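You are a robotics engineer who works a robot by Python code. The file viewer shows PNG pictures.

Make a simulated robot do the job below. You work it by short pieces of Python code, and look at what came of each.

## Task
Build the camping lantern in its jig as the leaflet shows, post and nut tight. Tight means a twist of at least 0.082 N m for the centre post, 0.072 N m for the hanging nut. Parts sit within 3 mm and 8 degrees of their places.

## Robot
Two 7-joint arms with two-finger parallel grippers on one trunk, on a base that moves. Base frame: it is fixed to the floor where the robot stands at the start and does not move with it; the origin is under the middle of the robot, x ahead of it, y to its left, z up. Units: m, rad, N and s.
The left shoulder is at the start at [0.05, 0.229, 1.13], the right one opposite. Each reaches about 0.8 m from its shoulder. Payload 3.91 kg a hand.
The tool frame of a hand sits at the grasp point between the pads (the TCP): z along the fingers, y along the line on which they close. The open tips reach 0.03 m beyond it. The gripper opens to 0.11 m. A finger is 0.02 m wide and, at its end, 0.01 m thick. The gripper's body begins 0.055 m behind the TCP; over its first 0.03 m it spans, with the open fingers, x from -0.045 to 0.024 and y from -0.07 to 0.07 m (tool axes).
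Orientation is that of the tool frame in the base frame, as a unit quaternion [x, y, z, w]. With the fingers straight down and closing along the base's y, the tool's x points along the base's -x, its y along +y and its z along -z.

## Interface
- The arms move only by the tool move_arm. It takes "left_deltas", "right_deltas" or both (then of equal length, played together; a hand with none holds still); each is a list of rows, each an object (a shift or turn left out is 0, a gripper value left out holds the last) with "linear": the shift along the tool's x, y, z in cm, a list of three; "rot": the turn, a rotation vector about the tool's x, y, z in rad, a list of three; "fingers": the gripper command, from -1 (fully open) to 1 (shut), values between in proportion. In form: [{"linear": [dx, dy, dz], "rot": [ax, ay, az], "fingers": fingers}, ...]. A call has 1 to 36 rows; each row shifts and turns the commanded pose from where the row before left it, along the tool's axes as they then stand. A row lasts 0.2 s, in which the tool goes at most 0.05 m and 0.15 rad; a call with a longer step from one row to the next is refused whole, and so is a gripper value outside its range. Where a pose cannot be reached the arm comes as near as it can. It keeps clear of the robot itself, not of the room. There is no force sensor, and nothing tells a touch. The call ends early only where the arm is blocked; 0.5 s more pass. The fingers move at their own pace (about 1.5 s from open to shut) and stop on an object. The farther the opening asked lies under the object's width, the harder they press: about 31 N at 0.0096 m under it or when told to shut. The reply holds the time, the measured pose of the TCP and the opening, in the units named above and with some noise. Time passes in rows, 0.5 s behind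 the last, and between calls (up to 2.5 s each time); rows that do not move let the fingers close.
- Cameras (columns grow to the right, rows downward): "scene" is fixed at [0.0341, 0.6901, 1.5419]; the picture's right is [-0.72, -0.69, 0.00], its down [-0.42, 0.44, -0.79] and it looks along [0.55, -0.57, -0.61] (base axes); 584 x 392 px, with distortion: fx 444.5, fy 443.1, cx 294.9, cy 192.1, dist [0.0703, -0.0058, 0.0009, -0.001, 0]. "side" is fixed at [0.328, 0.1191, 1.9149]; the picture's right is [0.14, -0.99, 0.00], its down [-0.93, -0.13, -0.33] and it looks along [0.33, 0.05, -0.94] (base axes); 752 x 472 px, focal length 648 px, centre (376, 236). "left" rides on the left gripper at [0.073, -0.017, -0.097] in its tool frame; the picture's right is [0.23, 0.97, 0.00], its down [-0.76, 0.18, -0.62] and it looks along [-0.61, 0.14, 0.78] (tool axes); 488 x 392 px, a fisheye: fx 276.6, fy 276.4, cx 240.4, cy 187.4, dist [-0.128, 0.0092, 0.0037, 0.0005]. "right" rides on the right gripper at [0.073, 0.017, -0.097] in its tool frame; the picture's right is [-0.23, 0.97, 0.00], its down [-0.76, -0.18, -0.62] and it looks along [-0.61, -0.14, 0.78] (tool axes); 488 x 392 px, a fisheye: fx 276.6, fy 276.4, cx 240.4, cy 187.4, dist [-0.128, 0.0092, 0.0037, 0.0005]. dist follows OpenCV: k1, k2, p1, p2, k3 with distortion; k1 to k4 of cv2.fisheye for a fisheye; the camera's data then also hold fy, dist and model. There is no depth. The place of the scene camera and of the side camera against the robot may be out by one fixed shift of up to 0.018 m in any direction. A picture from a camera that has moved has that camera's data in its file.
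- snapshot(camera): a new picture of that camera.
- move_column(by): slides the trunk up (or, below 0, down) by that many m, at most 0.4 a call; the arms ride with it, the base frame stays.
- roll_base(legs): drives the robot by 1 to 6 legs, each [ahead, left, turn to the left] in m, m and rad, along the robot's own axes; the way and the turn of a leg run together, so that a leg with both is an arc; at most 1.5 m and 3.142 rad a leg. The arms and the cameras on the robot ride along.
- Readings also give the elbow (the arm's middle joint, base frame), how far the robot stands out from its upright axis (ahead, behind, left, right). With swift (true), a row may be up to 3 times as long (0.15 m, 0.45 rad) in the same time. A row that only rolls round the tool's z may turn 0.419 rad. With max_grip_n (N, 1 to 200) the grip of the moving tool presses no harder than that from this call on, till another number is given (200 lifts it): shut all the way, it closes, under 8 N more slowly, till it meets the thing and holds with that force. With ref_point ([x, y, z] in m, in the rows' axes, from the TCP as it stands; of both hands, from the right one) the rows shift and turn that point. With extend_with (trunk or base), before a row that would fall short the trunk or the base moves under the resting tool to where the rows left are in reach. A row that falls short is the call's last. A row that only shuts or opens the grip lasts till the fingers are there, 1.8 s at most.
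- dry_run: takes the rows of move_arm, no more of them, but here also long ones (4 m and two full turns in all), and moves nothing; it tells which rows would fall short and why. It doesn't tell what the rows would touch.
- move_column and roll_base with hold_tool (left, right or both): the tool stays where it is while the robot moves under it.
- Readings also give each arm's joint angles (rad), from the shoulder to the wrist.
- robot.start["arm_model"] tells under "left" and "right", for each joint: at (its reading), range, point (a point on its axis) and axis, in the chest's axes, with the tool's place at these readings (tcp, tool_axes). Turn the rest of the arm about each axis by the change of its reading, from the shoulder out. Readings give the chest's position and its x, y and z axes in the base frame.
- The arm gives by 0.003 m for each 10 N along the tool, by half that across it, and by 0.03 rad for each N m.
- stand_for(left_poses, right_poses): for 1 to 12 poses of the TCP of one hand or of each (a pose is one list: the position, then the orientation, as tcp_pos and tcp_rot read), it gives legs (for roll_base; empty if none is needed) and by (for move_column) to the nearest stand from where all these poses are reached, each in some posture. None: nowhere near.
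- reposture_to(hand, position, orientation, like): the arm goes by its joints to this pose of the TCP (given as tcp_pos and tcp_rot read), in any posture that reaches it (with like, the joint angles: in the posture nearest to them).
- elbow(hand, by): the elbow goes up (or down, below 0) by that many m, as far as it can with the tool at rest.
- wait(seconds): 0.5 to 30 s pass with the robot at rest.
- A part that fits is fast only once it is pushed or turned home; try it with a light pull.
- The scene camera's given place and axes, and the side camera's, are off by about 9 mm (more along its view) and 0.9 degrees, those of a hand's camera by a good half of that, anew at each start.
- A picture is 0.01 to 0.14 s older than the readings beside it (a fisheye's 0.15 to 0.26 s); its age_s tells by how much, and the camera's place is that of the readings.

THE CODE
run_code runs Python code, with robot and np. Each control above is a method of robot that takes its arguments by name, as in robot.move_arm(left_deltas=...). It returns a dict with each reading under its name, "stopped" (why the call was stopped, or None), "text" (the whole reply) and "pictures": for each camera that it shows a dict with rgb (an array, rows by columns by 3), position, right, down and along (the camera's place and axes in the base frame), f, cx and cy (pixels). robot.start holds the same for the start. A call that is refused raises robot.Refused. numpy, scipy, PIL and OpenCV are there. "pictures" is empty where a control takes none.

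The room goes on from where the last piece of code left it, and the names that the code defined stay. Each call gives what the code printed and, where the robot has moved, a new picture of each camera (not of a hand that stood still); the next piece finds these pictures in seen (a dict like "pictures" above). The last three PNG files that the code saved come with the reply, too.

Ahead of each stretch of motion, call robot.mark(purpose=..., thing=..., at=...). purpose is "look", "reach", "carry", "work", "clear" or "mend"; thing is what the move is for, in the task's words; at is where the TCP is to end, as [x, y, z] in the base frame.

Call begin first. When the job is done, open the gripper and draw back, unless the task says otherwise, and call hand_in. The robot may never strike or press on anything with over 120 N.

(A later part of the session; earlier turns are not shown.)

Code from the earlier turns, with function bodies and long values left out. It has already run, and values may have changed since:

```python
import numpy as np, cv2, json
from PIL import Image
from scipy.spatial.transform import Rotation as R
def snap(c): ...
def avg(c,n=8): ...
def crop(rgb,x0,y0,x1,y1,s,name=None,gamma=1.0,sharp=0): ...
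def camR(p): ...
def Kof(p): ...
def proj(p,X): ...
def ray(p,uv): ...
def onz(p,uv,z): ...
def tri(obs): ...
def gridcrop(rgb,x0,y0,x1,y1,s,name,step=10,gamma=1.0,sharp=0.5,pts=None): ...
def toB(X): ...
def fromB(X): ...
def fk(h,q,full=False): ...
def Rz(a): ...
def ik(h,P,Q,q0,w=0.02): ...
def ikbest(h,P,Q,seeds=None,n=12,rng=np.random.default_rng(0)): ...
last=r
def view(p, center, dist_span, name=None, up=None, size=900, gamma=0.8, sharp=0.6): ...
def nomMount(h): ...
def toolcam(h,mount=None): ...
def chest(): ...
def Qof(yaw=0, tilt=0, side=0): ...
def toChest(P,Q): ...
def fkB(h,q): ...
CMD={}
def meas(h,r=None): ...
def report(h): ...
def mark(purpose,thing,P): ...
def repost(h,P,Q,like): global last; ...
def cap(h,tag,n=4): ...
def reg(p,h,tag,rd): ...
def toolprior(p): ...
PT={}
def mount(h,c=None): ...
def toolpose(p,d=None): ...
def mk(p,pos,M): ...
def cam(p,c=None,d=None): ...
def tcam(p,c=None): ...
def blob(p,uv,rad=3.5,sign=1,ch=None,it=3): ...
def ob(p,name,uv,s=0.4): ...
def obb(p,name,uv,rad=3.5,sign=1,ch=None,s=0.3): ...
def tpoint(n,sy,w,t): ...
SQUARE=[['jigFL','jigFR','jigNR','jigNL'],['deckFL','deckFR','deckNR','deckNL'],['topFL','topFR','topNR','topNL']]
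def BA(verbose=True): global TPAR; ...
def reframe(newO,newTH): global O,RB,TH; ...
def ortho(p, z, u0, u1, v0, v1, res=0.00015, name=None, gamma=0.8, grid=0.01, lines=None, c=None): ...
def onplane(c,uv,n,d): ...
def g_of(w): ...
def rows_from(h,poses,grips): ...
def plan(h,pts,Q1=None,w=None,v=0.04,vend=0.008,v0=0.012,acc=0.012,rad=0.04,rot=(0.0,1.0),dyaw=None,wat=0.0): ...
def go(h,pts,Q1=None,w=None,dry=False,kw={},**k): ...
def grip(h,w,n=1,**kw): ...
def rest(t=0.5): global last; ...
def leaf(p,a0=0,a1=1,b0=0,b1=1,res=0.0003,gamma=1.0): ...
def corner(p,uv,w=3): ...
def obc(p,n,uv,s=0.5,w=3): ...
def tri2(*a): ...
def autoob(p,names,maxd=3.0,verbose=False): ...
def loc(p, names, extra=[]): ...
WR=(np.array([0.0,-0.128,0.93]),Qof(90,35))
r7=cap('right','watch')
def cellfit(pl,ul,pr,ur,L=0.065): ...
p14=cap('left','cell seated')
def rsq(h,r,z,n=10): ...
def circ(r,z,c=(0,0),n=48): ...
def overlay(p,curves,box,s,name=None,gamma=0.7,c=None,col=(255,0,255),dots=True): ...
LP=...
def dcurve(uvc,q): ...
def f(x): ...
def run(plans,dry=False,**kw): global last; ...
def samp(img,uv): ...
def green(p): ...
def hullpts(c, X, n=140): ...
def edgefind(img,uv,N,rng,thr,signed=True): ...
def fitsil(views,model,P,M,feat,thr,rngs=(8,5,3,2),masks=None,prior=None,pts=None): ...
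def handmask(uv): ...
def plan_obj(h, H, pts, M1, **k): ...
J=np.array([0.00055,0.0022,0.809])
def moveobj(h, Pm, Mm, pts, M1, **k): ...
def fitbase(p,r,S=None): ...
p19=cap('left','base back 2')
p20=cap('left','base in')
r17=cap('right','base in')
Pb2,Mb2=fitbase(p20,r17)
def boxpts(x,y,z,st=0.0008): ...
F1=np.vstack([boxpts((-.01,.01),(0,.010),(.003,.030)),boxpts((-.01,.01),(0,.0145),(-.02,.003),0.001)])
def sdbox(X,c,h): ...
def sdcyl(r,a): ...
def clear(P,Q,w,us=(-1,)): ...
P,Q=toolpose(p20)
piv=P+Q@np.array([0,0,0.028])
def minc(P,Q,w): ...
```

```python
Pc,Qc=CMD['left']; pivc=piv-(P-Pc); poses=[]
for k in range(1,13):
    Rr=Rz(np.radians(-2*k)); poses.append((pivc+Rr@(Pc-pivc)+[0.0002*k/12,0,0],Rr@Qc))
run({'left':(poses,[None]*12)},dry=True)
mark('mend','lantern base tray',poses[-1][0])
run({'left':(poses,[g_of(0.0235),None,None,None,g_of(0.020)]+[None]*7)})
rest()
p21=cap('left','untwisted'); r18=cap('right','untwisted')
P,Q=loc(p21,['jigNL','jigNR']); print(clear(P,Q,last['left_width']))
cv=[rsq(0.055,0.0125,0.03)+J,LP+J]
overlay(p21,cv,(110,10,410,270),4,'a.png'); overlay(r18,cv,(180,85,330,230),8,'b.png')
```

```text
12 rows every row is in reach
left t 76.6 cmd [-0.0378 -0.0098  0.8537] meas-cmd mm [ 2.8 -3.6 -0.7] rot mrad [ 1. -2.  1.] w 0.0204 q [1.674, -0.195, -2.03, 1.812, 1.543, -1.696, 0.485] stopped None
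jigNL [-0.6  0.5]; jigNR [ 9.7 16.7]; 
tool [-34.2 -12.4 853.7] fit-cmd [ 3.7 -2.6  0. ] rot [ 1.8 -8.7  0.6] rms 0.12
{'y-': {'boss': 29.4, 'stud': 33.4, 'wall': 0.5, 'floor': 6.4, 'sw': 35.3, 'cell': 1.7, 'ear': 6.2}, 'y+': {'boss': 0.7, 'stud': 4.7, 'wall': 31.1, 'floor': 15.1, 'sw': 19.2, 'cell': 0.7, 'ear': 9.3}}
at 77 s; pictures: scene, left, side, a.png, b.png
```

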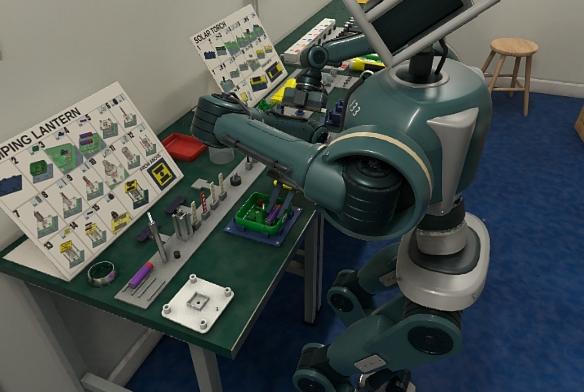

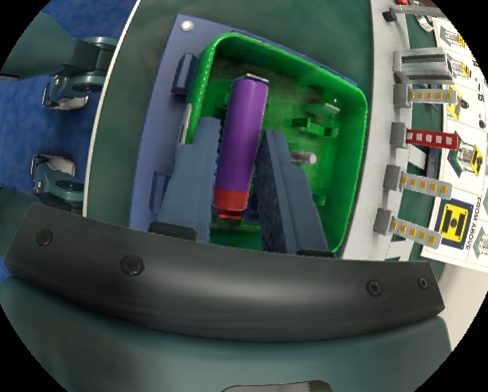

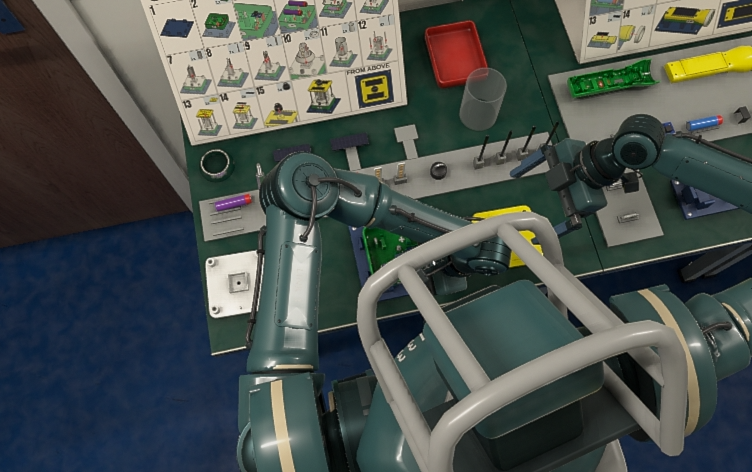

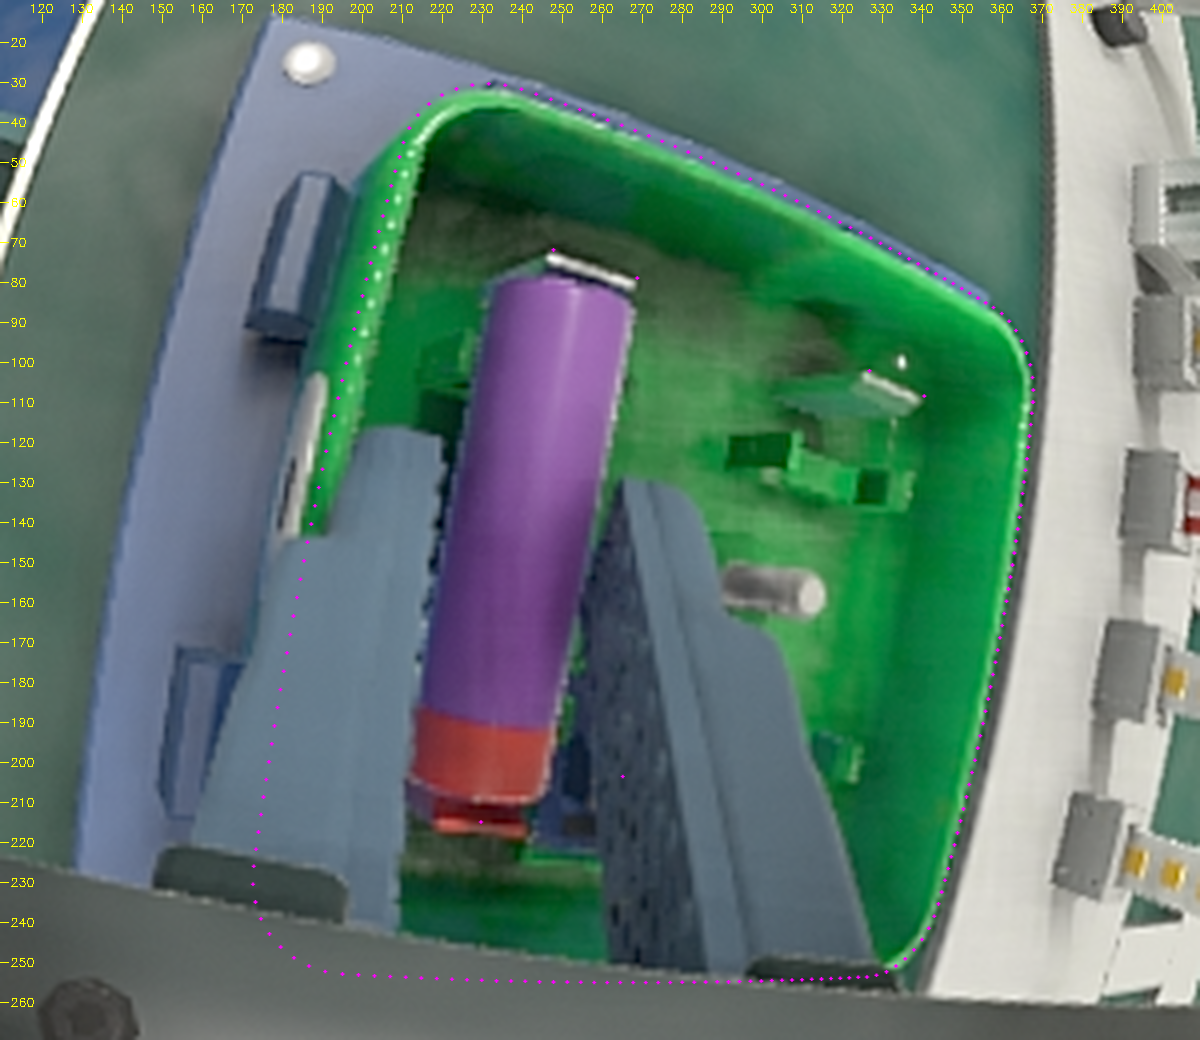

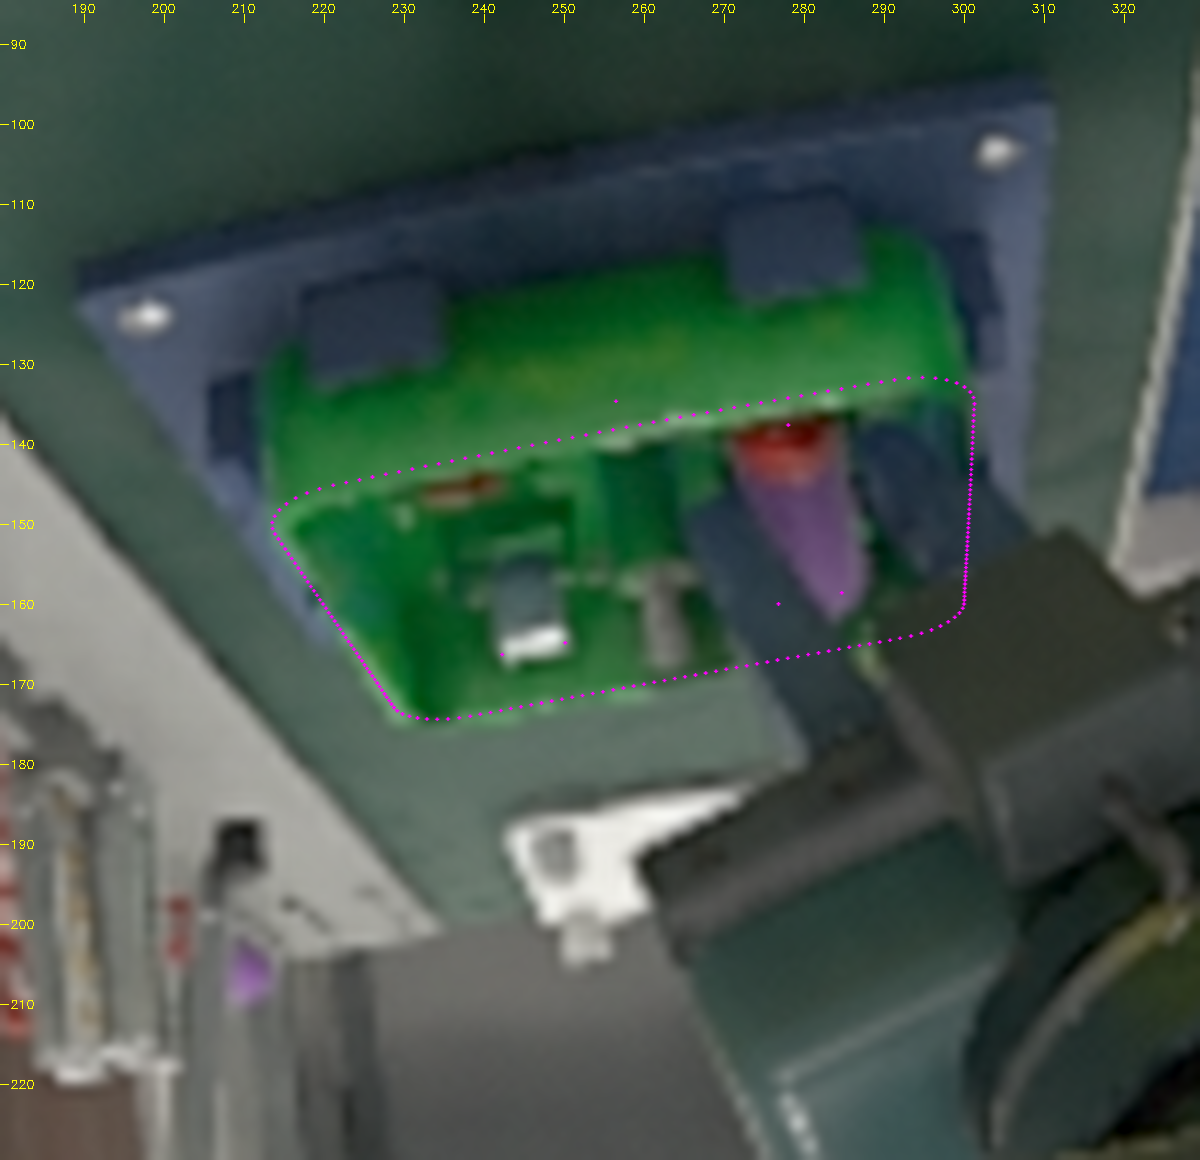

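```python
Pc,Qc=CMD['left']
for d in (0.005,0.01,0.015,0.02): print(d,minc(P-Q[:,2]*d,Q,0.0204))
go('left',[Pc-Qc[:,2]*0.018],v=0.004,v0=0.002,vend=0.004)
rest()
p22=cap('left','out'); r19=cap('right','out')
loc(p22,['jigNL'])
overlay(p22,cv,(110,10,410,270),4,'a.png'); overlay(r19,cv,(180,85,330,230),8,'b.png')
```

```text
0.005 0.7
0.01 0.7
0.015 0.7
0.02 0.7
left t 78.4 cmd [-0.0421 -0.0192  0.8684] meas-cmd mm [ 2.6 -0.8  0.4] rot mrad [ 3. -8. -0.] w 0.0196 q [1.693, -0.211, -1.993, 1.81, 1.573, -1.726, 0.49] stopped None
jigNL [-1.1 -0.6]; 
tool [-38.9 -21.  869. ] fit-cmd [ 3.3 -1.8  0.6] rot [ 3.6 -4.3  1.9] rms 0.23
at 79 s; pictures: scene, left, side, a.png, b.png
```

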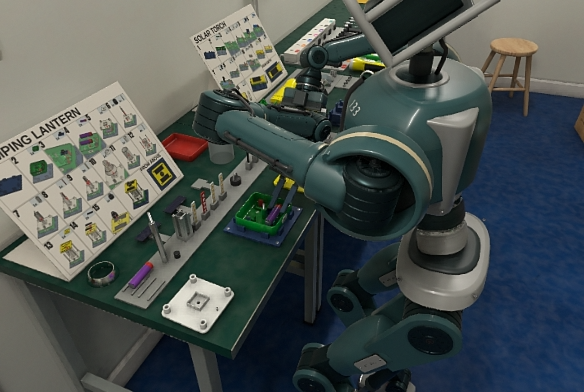

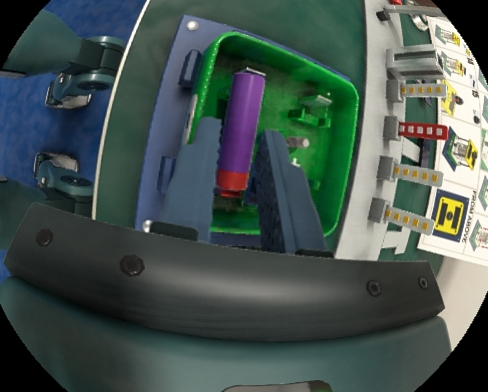

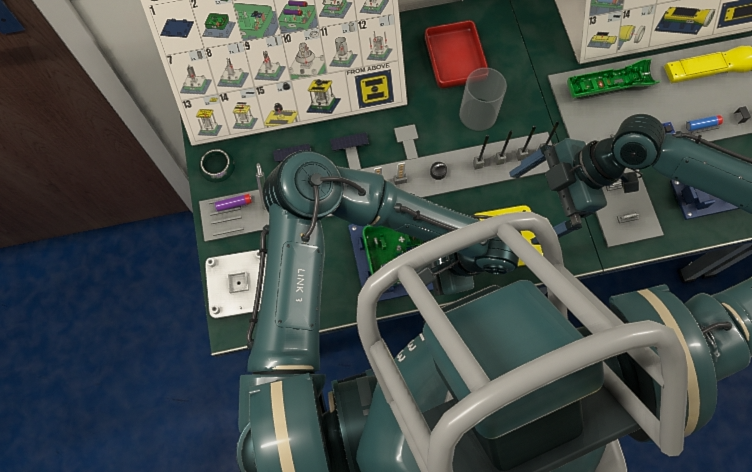

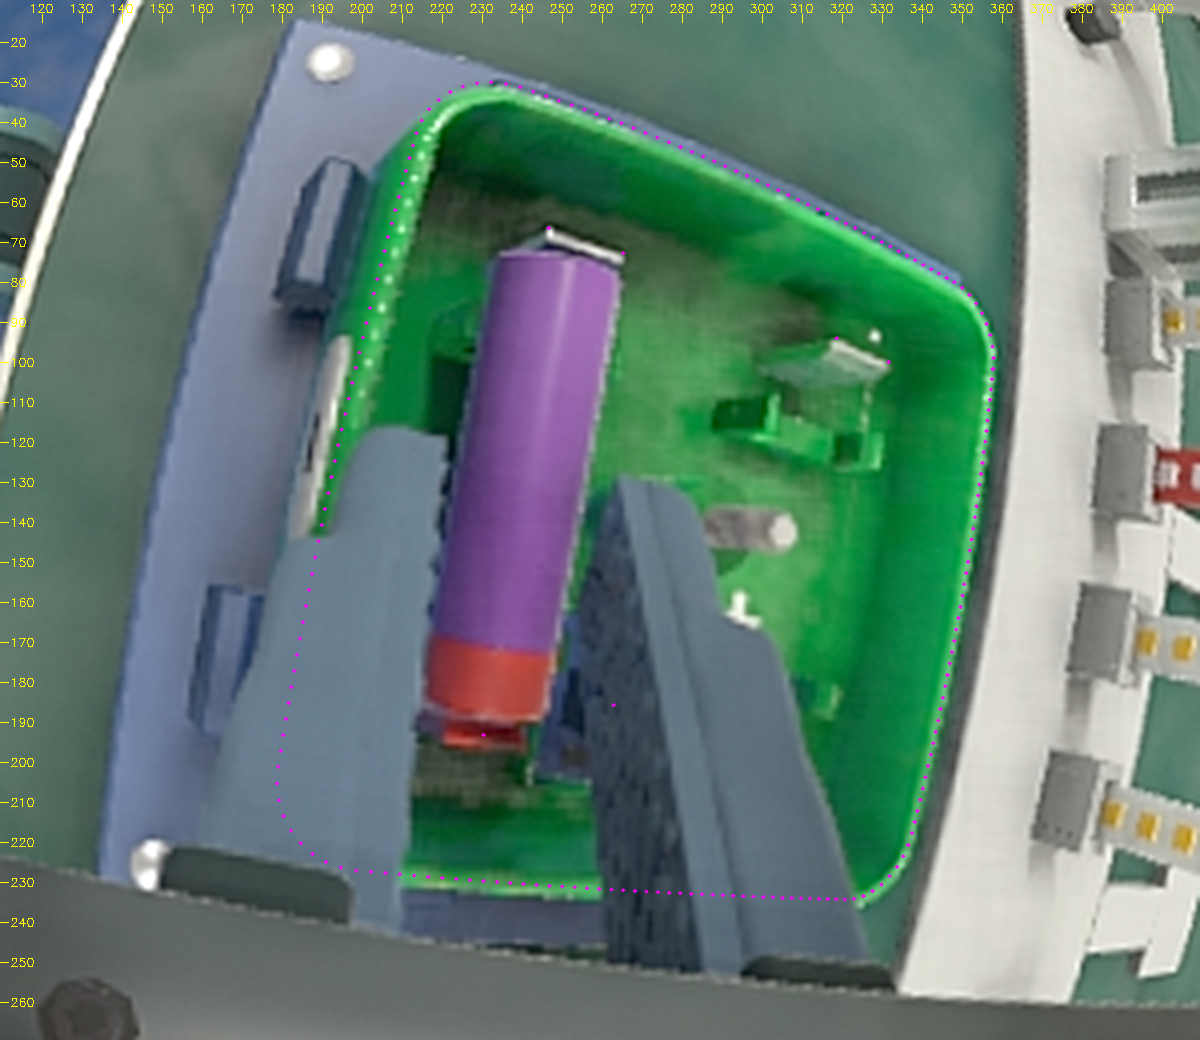

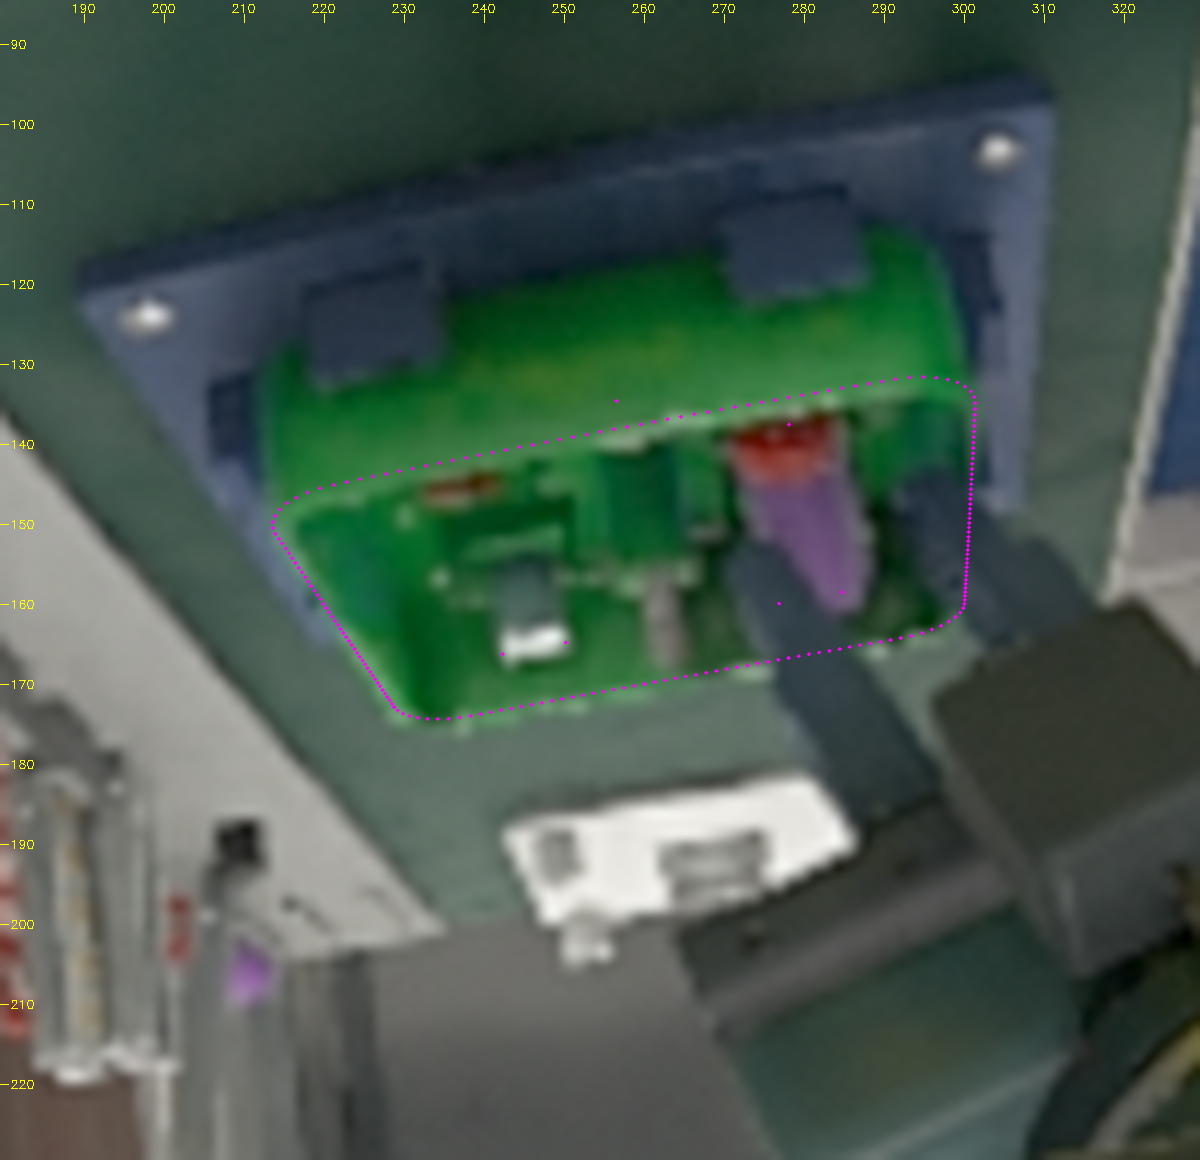

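```python
for side in (6,12,15,18,20):
  for dv,dz in ((0.0065,0.0285),(0.0075,0.0290)):
    Qf=Qof(-90,0,side); b=np.array([-dv,0,dz]); T=J+[0.0262,0,0.018]-Qf@b
    print(side,dv,dz,[{n:{k:v for k,v in d.items() if v<3} for n,d in clear(T,Qf,w,us=(1,)).items()} for w in (0.0172,0.0200)])
```

```text
6 0.0065 0.0285 [{'y-': {'boss': 0.6, 'stud': 2.9, 'cell': -0.4, 'ear': 2.5}, 'y+': {'cell': -0.4, 'ear': 2.5}}, {'y-': {'boss': -0.8, 'stud': 1.5, 'cell': 1.0, 'ear': 2.5}, 'y+': {'cell': 1.0, 'ear': 2.5}}]
6 0.0075 0.029 [{'y-': {'boss': 0.6, 'cell': -0.4, 'ear': 1.5}, 'y+': {'cell': -0.4, 'ear': 1.5}}, {'y-': {'boss': -0.8, 'stud': 1.6, 'cell': 1.0, 'ear': 1.5}, 'y+': {'cell': 1.0, 'ear': 1.5}}]
12 0.0065 0.0285 [{'y-': {'boss': 0.7, 'cell': -0.4, 'ear': 2.5}, 'y+': {'cell': -0.4, 'ear': 2.5}}, {'y-': {'boss': -0.7, 'cell': 1.0, 'ear': 2.5}, 'y+': {'wall': 2.9, 'cell': 1.0, 'ear': 2.5}}]
12 0.0075 0.029 [{'y-': {'boss': 0.8, 'cell': -0.4, 'ear': 1.5}, 'y+': {'cell': -0.4, 'ear': 1.5}}, {'y-': {'boss': -0.6, 'cell': 1.0, 'ear': 1.5}, 'y+': {'wall': 2.9, 'cell': 1.0, 'ear': 1.5}}]
15 0.0065 0.0285 [{'y-': {'boss': 0.9, 'cell': -0.4, 'ear': 2.5}, 'y+': {'cell': -0.4, 'ear': 2.5}}, {'y-': {'boss': -0.5, 'cell': 1.0, 'ear': 2.5}, 'y+': {'wall': 2.0, 'cell': 1.0, 'ear': 2.5}}]
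15 0.0075 0.029 [{'y-': {'boss': 1.0, 'cell': -0.4, 'ear': 1.6}, 'y+': {'cell': -0.4, 'ear': 1.5}}, {'y-': {'boss': -0.4, 'cell': 1.0, 'ear': 1.6}, 'y+': {'wall': 2.0, 'cell': 1.0, 'ear': 1.5}}]
18 0.0065 0.0285 [{'y-': {'boss': 1.1, 'cell': -0.4, 'ear': 2.6}, 'y+': {'wall': 2.4, 'cell': -0.4, 'ear': 2.5}}, {'y-': {'boss': -0.3, 'cell': 1.0, 'ear': 2.6}, 'y+': {'wall': 1.1, 'cell': 1.0, 'ear': 2.5}}]
18 0.0075 0.029 [{'y-': {'boss': 1.2, 'cell': -0.4, 'ear': 1.8}, 'y+': {'wall': 2.4, 'cell': -0.4, 'ear': 1.5}}, {'y-': {'boss': -0.1, 'cell': 1.0, 'ear': 1.9}, 'y+': {'wall': 1.0, 'cell': 1.0, 'ear': 1.5}}]
20 0.0065 0.0285 [{'y-': {'boss': 1.2, 'cell': -0.4, 'ear': 2.6}, 'y+': {'wall': 1.8, 'cell': -0.4, 'ear': 2.5}}, {'y-': {'boss': -0.1, 'cell': 1.0, 'ear': 2.7}, 'y+': {'wall': 0.4, 'cell': 1.0, 'ear': 2.5}}]
20 0.0075 0.029 [{'y-': {'boss': 1.4, 'cell': -0.4, 'ear': 2.0}, 'y+': {'wall': 1.7, 'cell': -0.4, 'ear': 1.5}}, {'y-': {'boss': 0.1, 'cell': 1.0, 'ear': 2.1}, 'y+': {'wall': 0.3, 'cell': 1.0, 'ear': 1.5}}]
at 79 s; pictures: none, as the robot has not moved
```

```python
Pc,Qc=CMD['left']
mark('reach','battery cell',[0.160,0.2795,0.842])
pl=plan('left',[Pc-Qc[:,2]*0.035+[0,0,0.02],[0.0,0.12,0.935],[0.07,0.29,0.93],[0.1603,0.2805,0.92],[0.1603,0.2805,0.872]],Qof(-87.7),w=0.030,wat=0.3,rot=(0.08,0.7),rad=[0.02,0.06,0.05,0.025])
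pr=plan('right',[WR[0]],WR[1],v=0.025); pr=([CMD['right']]*9+pr[0],[None]*9+pr[1])
run({'left':pl,'right':pr}); rest()
p23=cap('left','above cell 2'); r20=cap('right','watch')
loc(p23,['deckC','deckFL','deckFR','matNL','matFL','leafBL']); loc(r20,['jigNR','jigFR','topFL'])
ortho(p23,0.8135,0.13,0.20,0.22,0.35,res=0.00012,name='a.png')
a=[overlay(p,cv,(170,60,320,175),6) for p in (r7,r20)]; Image.fromarray(np.hstack(a)).save('b.png')
```

```text
left t 82.4 cmd [0.1603 0.2805 0.872 ] meas-cmd mm [ 2.3 -1.9  2.3] rot mrad [-2. -4.  2.] w 0.03 q [1.682, 0.848, -1.96, 1.536, 1.658, -1.267, -0.878] stopped None
right t 82.4 cmd [ 0.    -0.128  0.93 ] meas-cmd mm [-0.6  1.2 -0.5] rot mrad [-0. -3.  5.] w 0.1103 q [1.457, 1.08, -1.63, 2.267, 1.689, -0.923, -0.471] stopped None
deckC [ 0.4 -0.2]; deckFL [ 0.5 -0.1]; deckFR [ 0.2 -0.4]; matNL [ 1.2 -0.5]; matFL [-0.  -0.6]; leafBL [0.8 0.3]; 
tool [162.9 277.9 873.6] fit-cmd [ 2.6 -2.6  1.6] rot [-1.2 -4.7  3.5] rms 0.33
jigNR [-0.9 -0.7]; jigFR [ 0.4 -0.6]; topFL [ 0.1 -0.3]; 
tool [  -0.4 -127.9  930.3] fit-cmd [-0.4  0.1  0.3] rot [-0.5 -2.1  4.5] rms 0.35
at 83 s; pictures: scene, right, left, side, a.png, b.png
```

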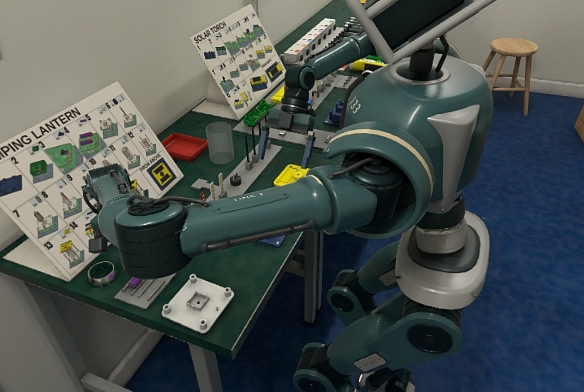

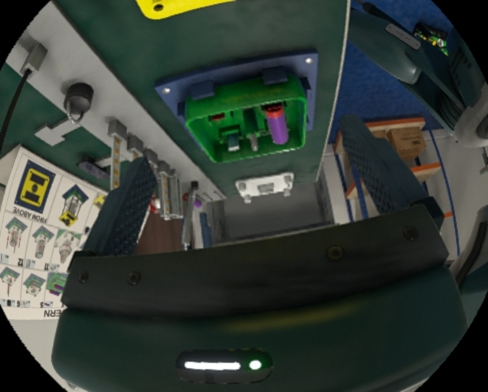

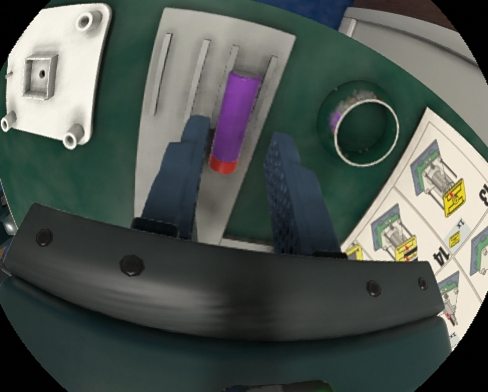

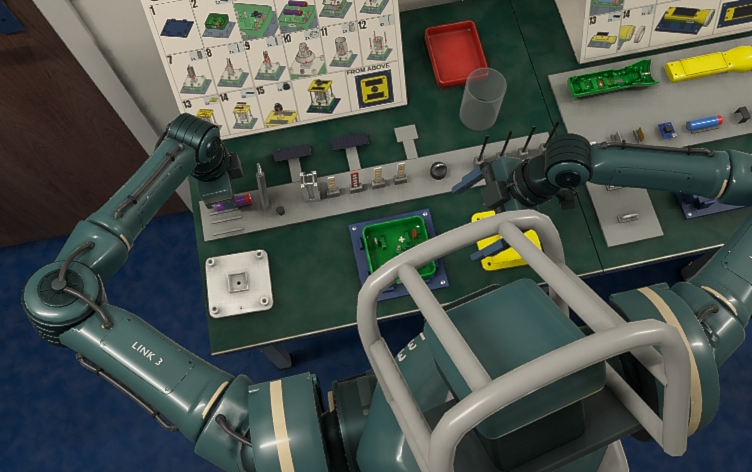

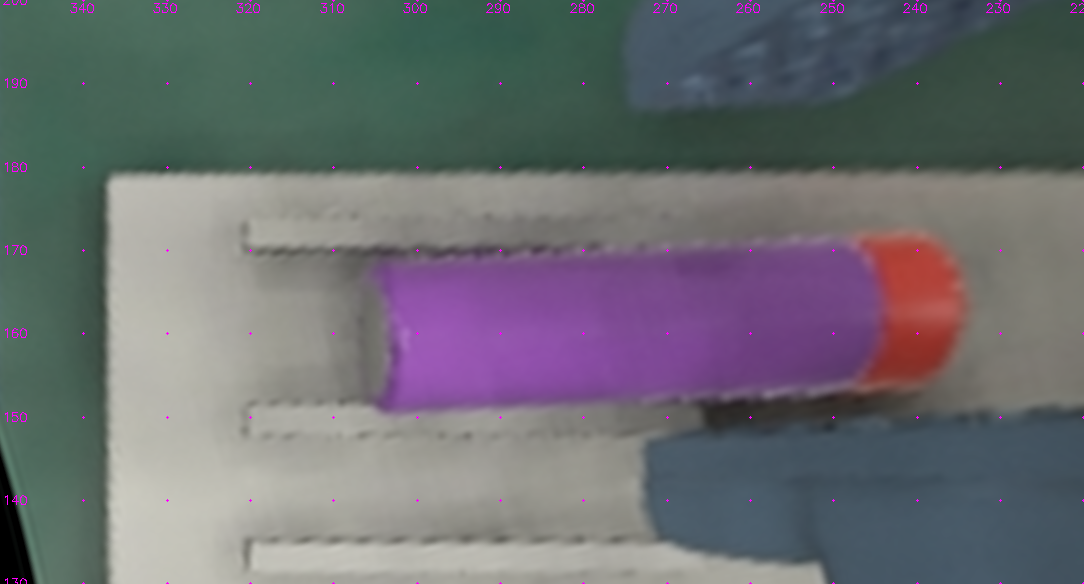

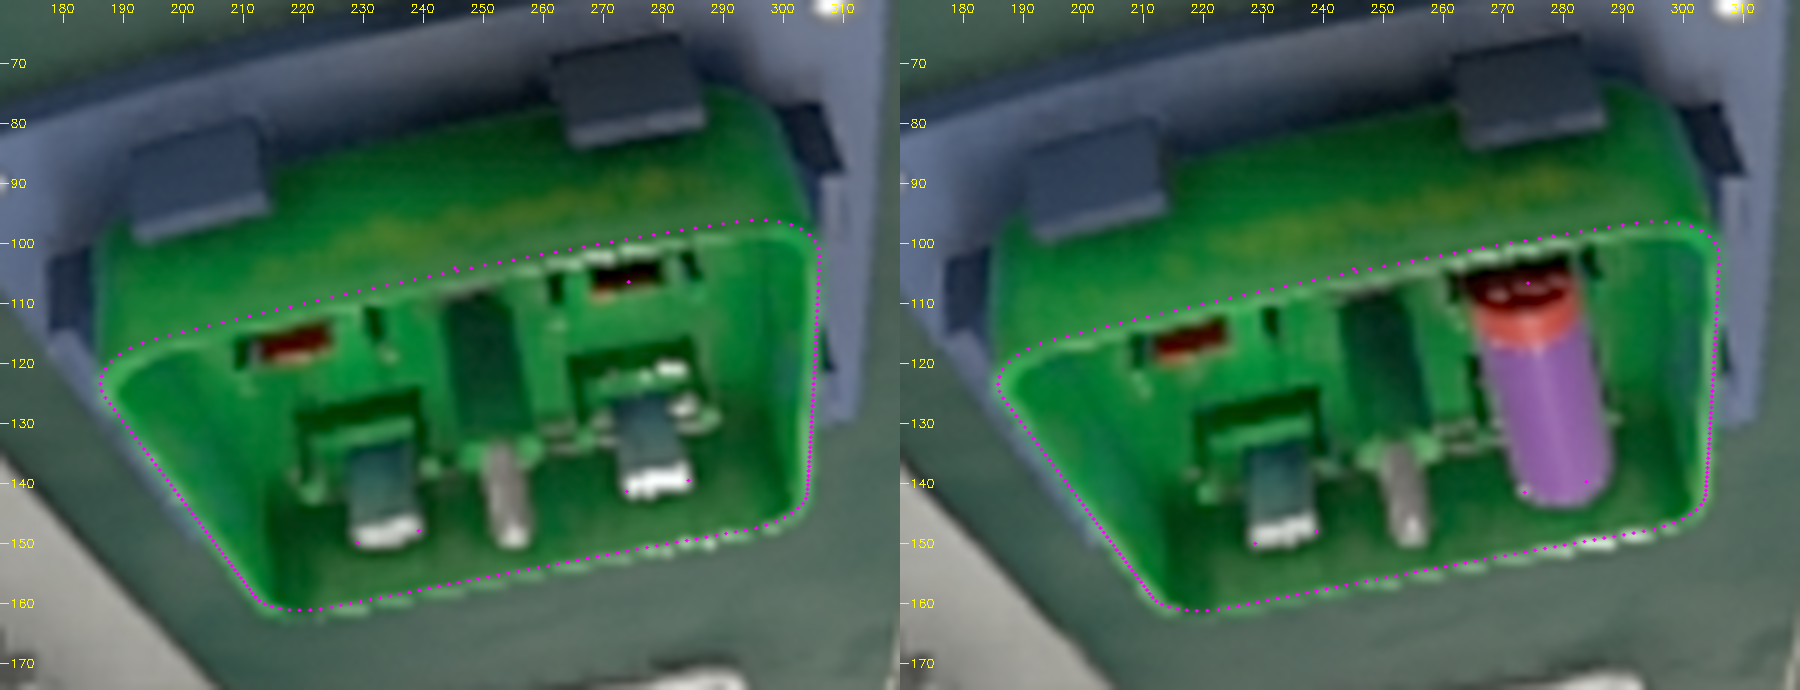

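```python
CMD['left']=(CMD['left'][0]+[0.0025,-0.002,0.0008],CMD['left'][1])
go('left',[[0.1612,0.2793,0.8416]],Qof(-87.6),v=0.015,vend=0.005)
grip('left',0); rest()
p24=cap('left','cell 2 gripped'); loc(p24,['deckC','deckFL','deckFR','matNL','matFL','leafBL'])
assert 0.016<last['left_width']<0.019
bb=np.array([-0.0062,0,0.0283]); Qf=Qof(-90,0,12)
C=np.array([0.0285,0.0022,0.849]); T=C-Qf@bb; print(T)
mark('carry','battery cell',T-[0,0,0.017])
go('left',[[0.1612,0.284,0.905],[0.07,0.275,0.915],[T[0],T[1],0.91],T],Qf,rad=[0.025,0.05,0.025],rot=(0.3,0.85))
rest()
p25=cap('left','cell 2 over cradle'); r21=cap('right','watch cell')
loc(p25,['jigNL','jigFL']); loc(r21,['jigNR','jigFR','topFL'])
gridcrop(p25['rgb'],120,10,380,240,5,'a.png',step=10,gamma=0.8,pts=proj(cam(p25),[PT[n] for n in SQUARE[0]+['stud2','cNL','cFL']]))
gridcrop(r21['rgb'],180,80,310,200,9,'b.png',step=10,gamma=0.7)
```

```text
left t 83.8 cmd [0.1612 0.2793 0.8416] meas-cmd mm [-2.2 -0.1  1. ] rot mrad [-1. -6.  1.] w 0.03 q [1.618, 0.841, -1.967, 1.52, 1.621, -1.208, -0.874] stopped None
left t 84.6 cmd [0.1612 0.2793 0.8416] meas-cmd mm [-2.1  0.1  1.3] rot mrad [-1. -6.  1.] w 0.0168 q [1.62, 0.841, -1.967, 1.52, 1.621, -1.208, -0.874] stopped None
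deckC [ 0.4 -0.9]; deckFL [ 0.4 -0.5]; deckFR [ 0.1 -1.4]; matNL [0.  0.1]; matFL [-0.4 -0.6]; leafBL [0.4 0.9]; 
tool [160.5 279.7 842.6] fit-cmd [-0.7  0.4  1. ] rot [-1.1 -4.   0.9] rms 0.38
[0.0344 0.0084 0.8767]
left t 88.1 cmd [0.0344 0.0084 0.8767] meas-cmd mm [-2.2 -1.   0.2] rot mrad [ 1. -4.  4.] w 0.0168 q [1.649, 0.295, -1.874, 1.733, 1.812, -1.319, -0.211] stopped None
jigNL [ 2.9 -0.7]; jigFL [ 1.7 -0.1]; 
tool [ 32.3   7.4 877.6] fit-cmd [-2.1 -1.   0.9] rot [ 0.6 -2.5  5.6] rms 0.41
jigNR [-0.6 -0.2]; jigFR [-0.4  0.1]; topFL [0.2 0. ]; 
tool [  -1.  -127.4  930.3] fit-cmd [-1.   0.6  0.3] rot [-1.2 -1.9  4.5] rms 0.24
at 89 s; pictures: scene, left, side, a.png, b.png
```

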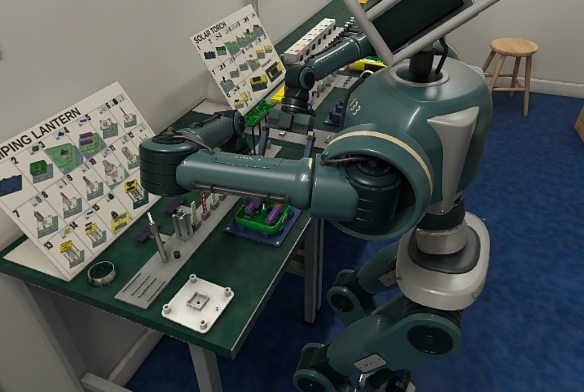

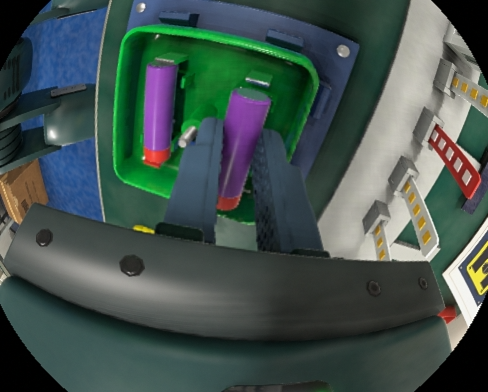

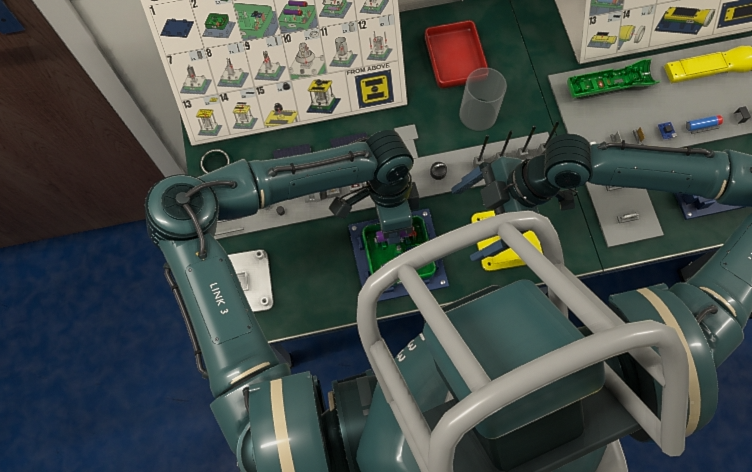

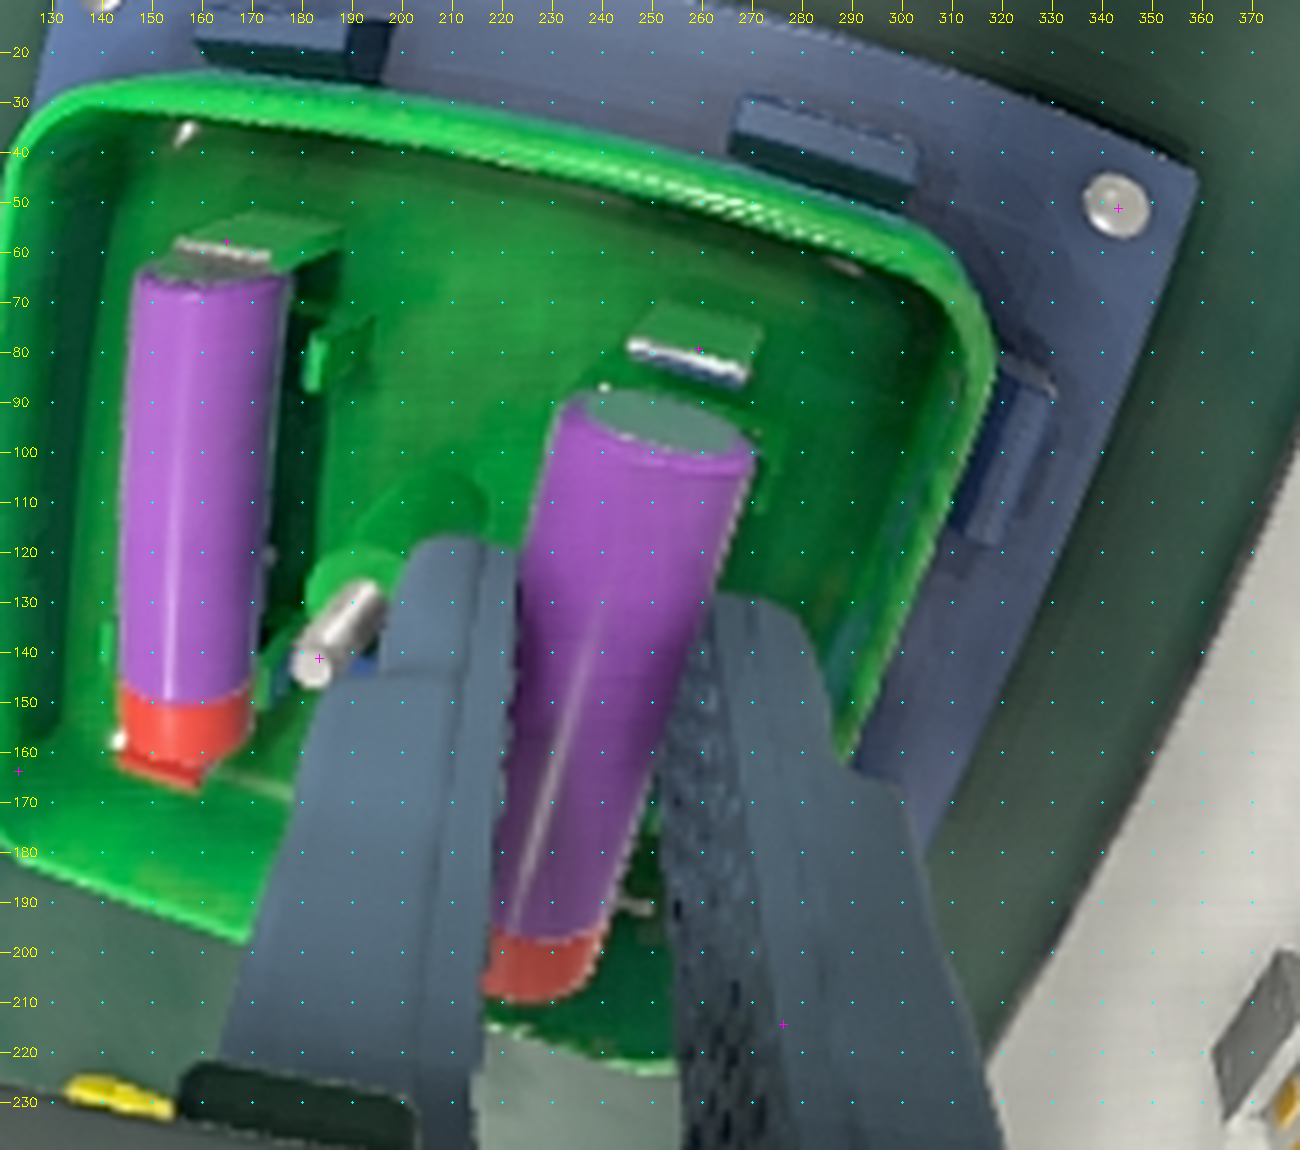

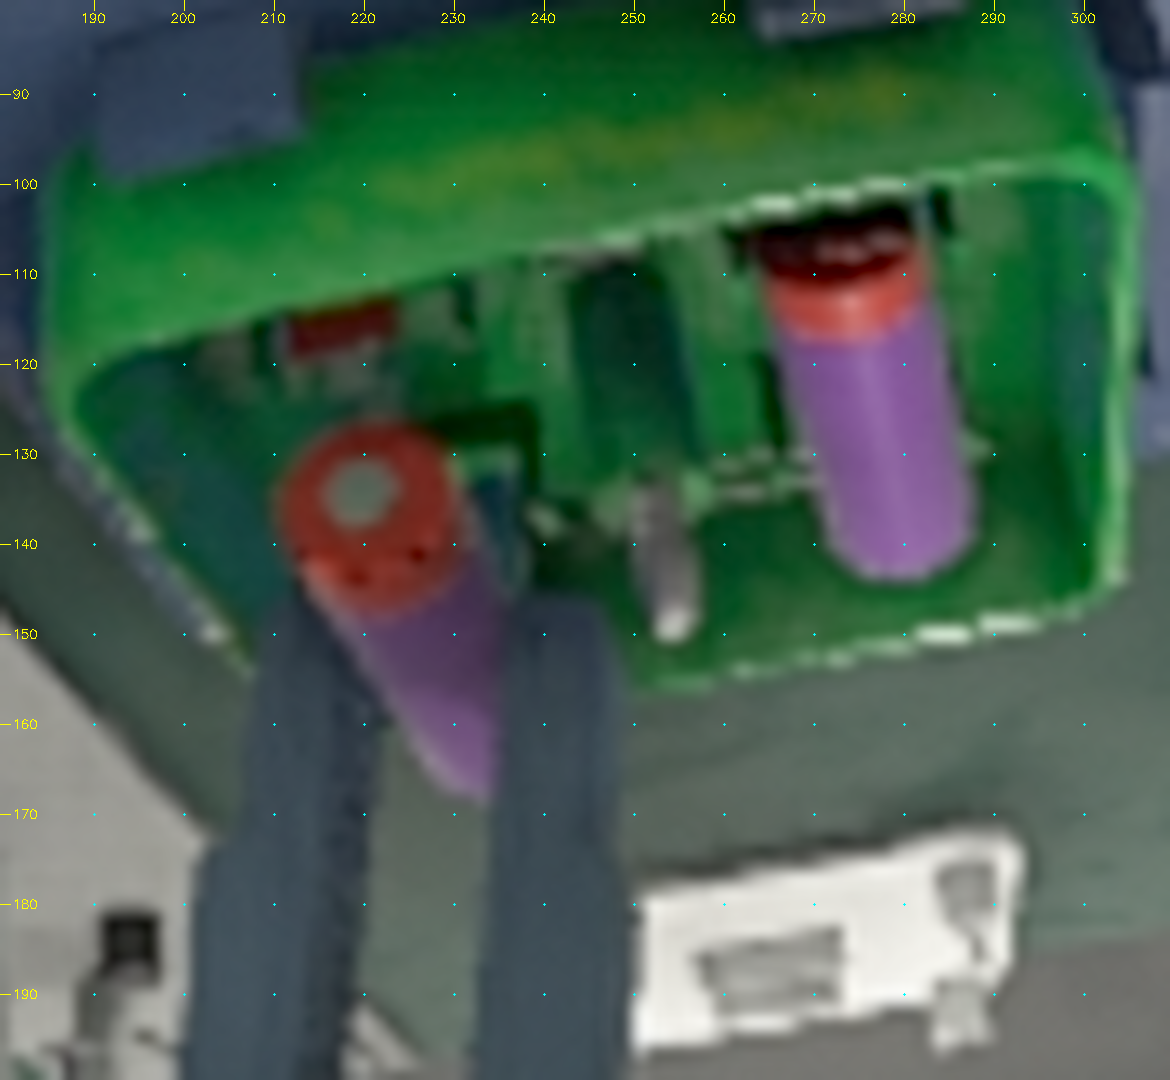

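```python
print(onz(cam(p25),[(257.5,81),(164,59.5)],0.8352)*1e3,onz(cam(p25),[(182.3,143.2)],0.8561)*1e3)
tri2((p25,(182.3,143.2)),(r21,(254.3,149)))
Cm=cellfit(p25,(251,93.8),r21,(219.5,134.2))
```

```text
[[ 26.1428  36.6712 835.2   ]
 [-26.1477  36.5678 835.2   ]] [[  0.1315   0.9366 856.1   ]]
[  0.4   1.4 856.8] [array([0.1, 0. ]), array([0.1, 0. ])]
cell [ 26.1819   1.2779 850.7056] [ 0.3631  0.2003  0.8208 -0.0832] in tool [-6.1058 -0.495  27.5312] fit-cmd [-2.0958 -0.9985  0.8701]
at 89 s; pictures: none, as the robot has not moved
```

```python
P=CMD['left'][0]+[0.0013,-0.0002,0]
go('left',[P-[0,0,0.003],P-[0,0,0.0172]],v=0.004,v0=0.003,vend=0.002,rad=0.001)
rest()
p26=cap('left','cell 2 low'); P,Q=loc(p26,['jigNL','jigFL']); J=np.array([0.0001,0.0011,0.810])
print(clear(P,Q,0.017,us=(-1,)))
if abs(P[2]-CMD['left'][0][2])<0.0022:
    Pc,Qc=CMD['left']; Pn=Pc+[0.0006,0,0]
    run({'left':([(Pn,Qc)]*3,[g_of(0.0205),None,None])})
    p27=cap('left','cell 2 released'); r22=cap('right','watch cell')
    gridcrop(p27['rgb'],120,10,380,240,5,'a.png',step=10,gamma=0.8)
    gridcrop(r22['rgb'],180,80,310,200,9,'b.png',step=10,gamma=0.7)
```

```text
left t 89.8 cmd [0.0357 0.0082 0.8595] meas-cmd mm [-1.1  0.8  2. ] rot mrad [ 1. -4.  4.] w 0.0168 q [1.618, 0.29, -1.89, 1.712, 1.785, -1.302, -0.223] stopped None
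jigNL [ 3.3 -0.9]; jigFL [ 1.5 -1.2]; 
tool [ 34.4   7.9 860.6] fit-cmd [-1.3 -0.3  1.1] rot [ 1.  -2.9  4.4] rms 0.28
{'y-': {'boss': 3.1, 'stud': 7.1, 'wall': 30.2, 'floor': 20.0, 'sw': 25.4, 'cell': 27.9, 'ear': 5.1}, 'y+': {'boss': 29.5, 'stud': 33.5, 'wall': 3.2, 'floor': 14.5, 'sw': 38.9, 'cell': 53.7, 'ear': 2.1}}
left t 91.1 cmd [0.0363 0.0082 0.8595] meas-cmd mm [-0.3  0.1  1.8] rot mrad [ 1. -4.  4.] w 0.0212 q [1.616, 0.288, -1.89, 1.707, 1.785, -1.302, -0.227] stopped None
at 91 s; pictures: scene, left, side, a.png, b.png
```

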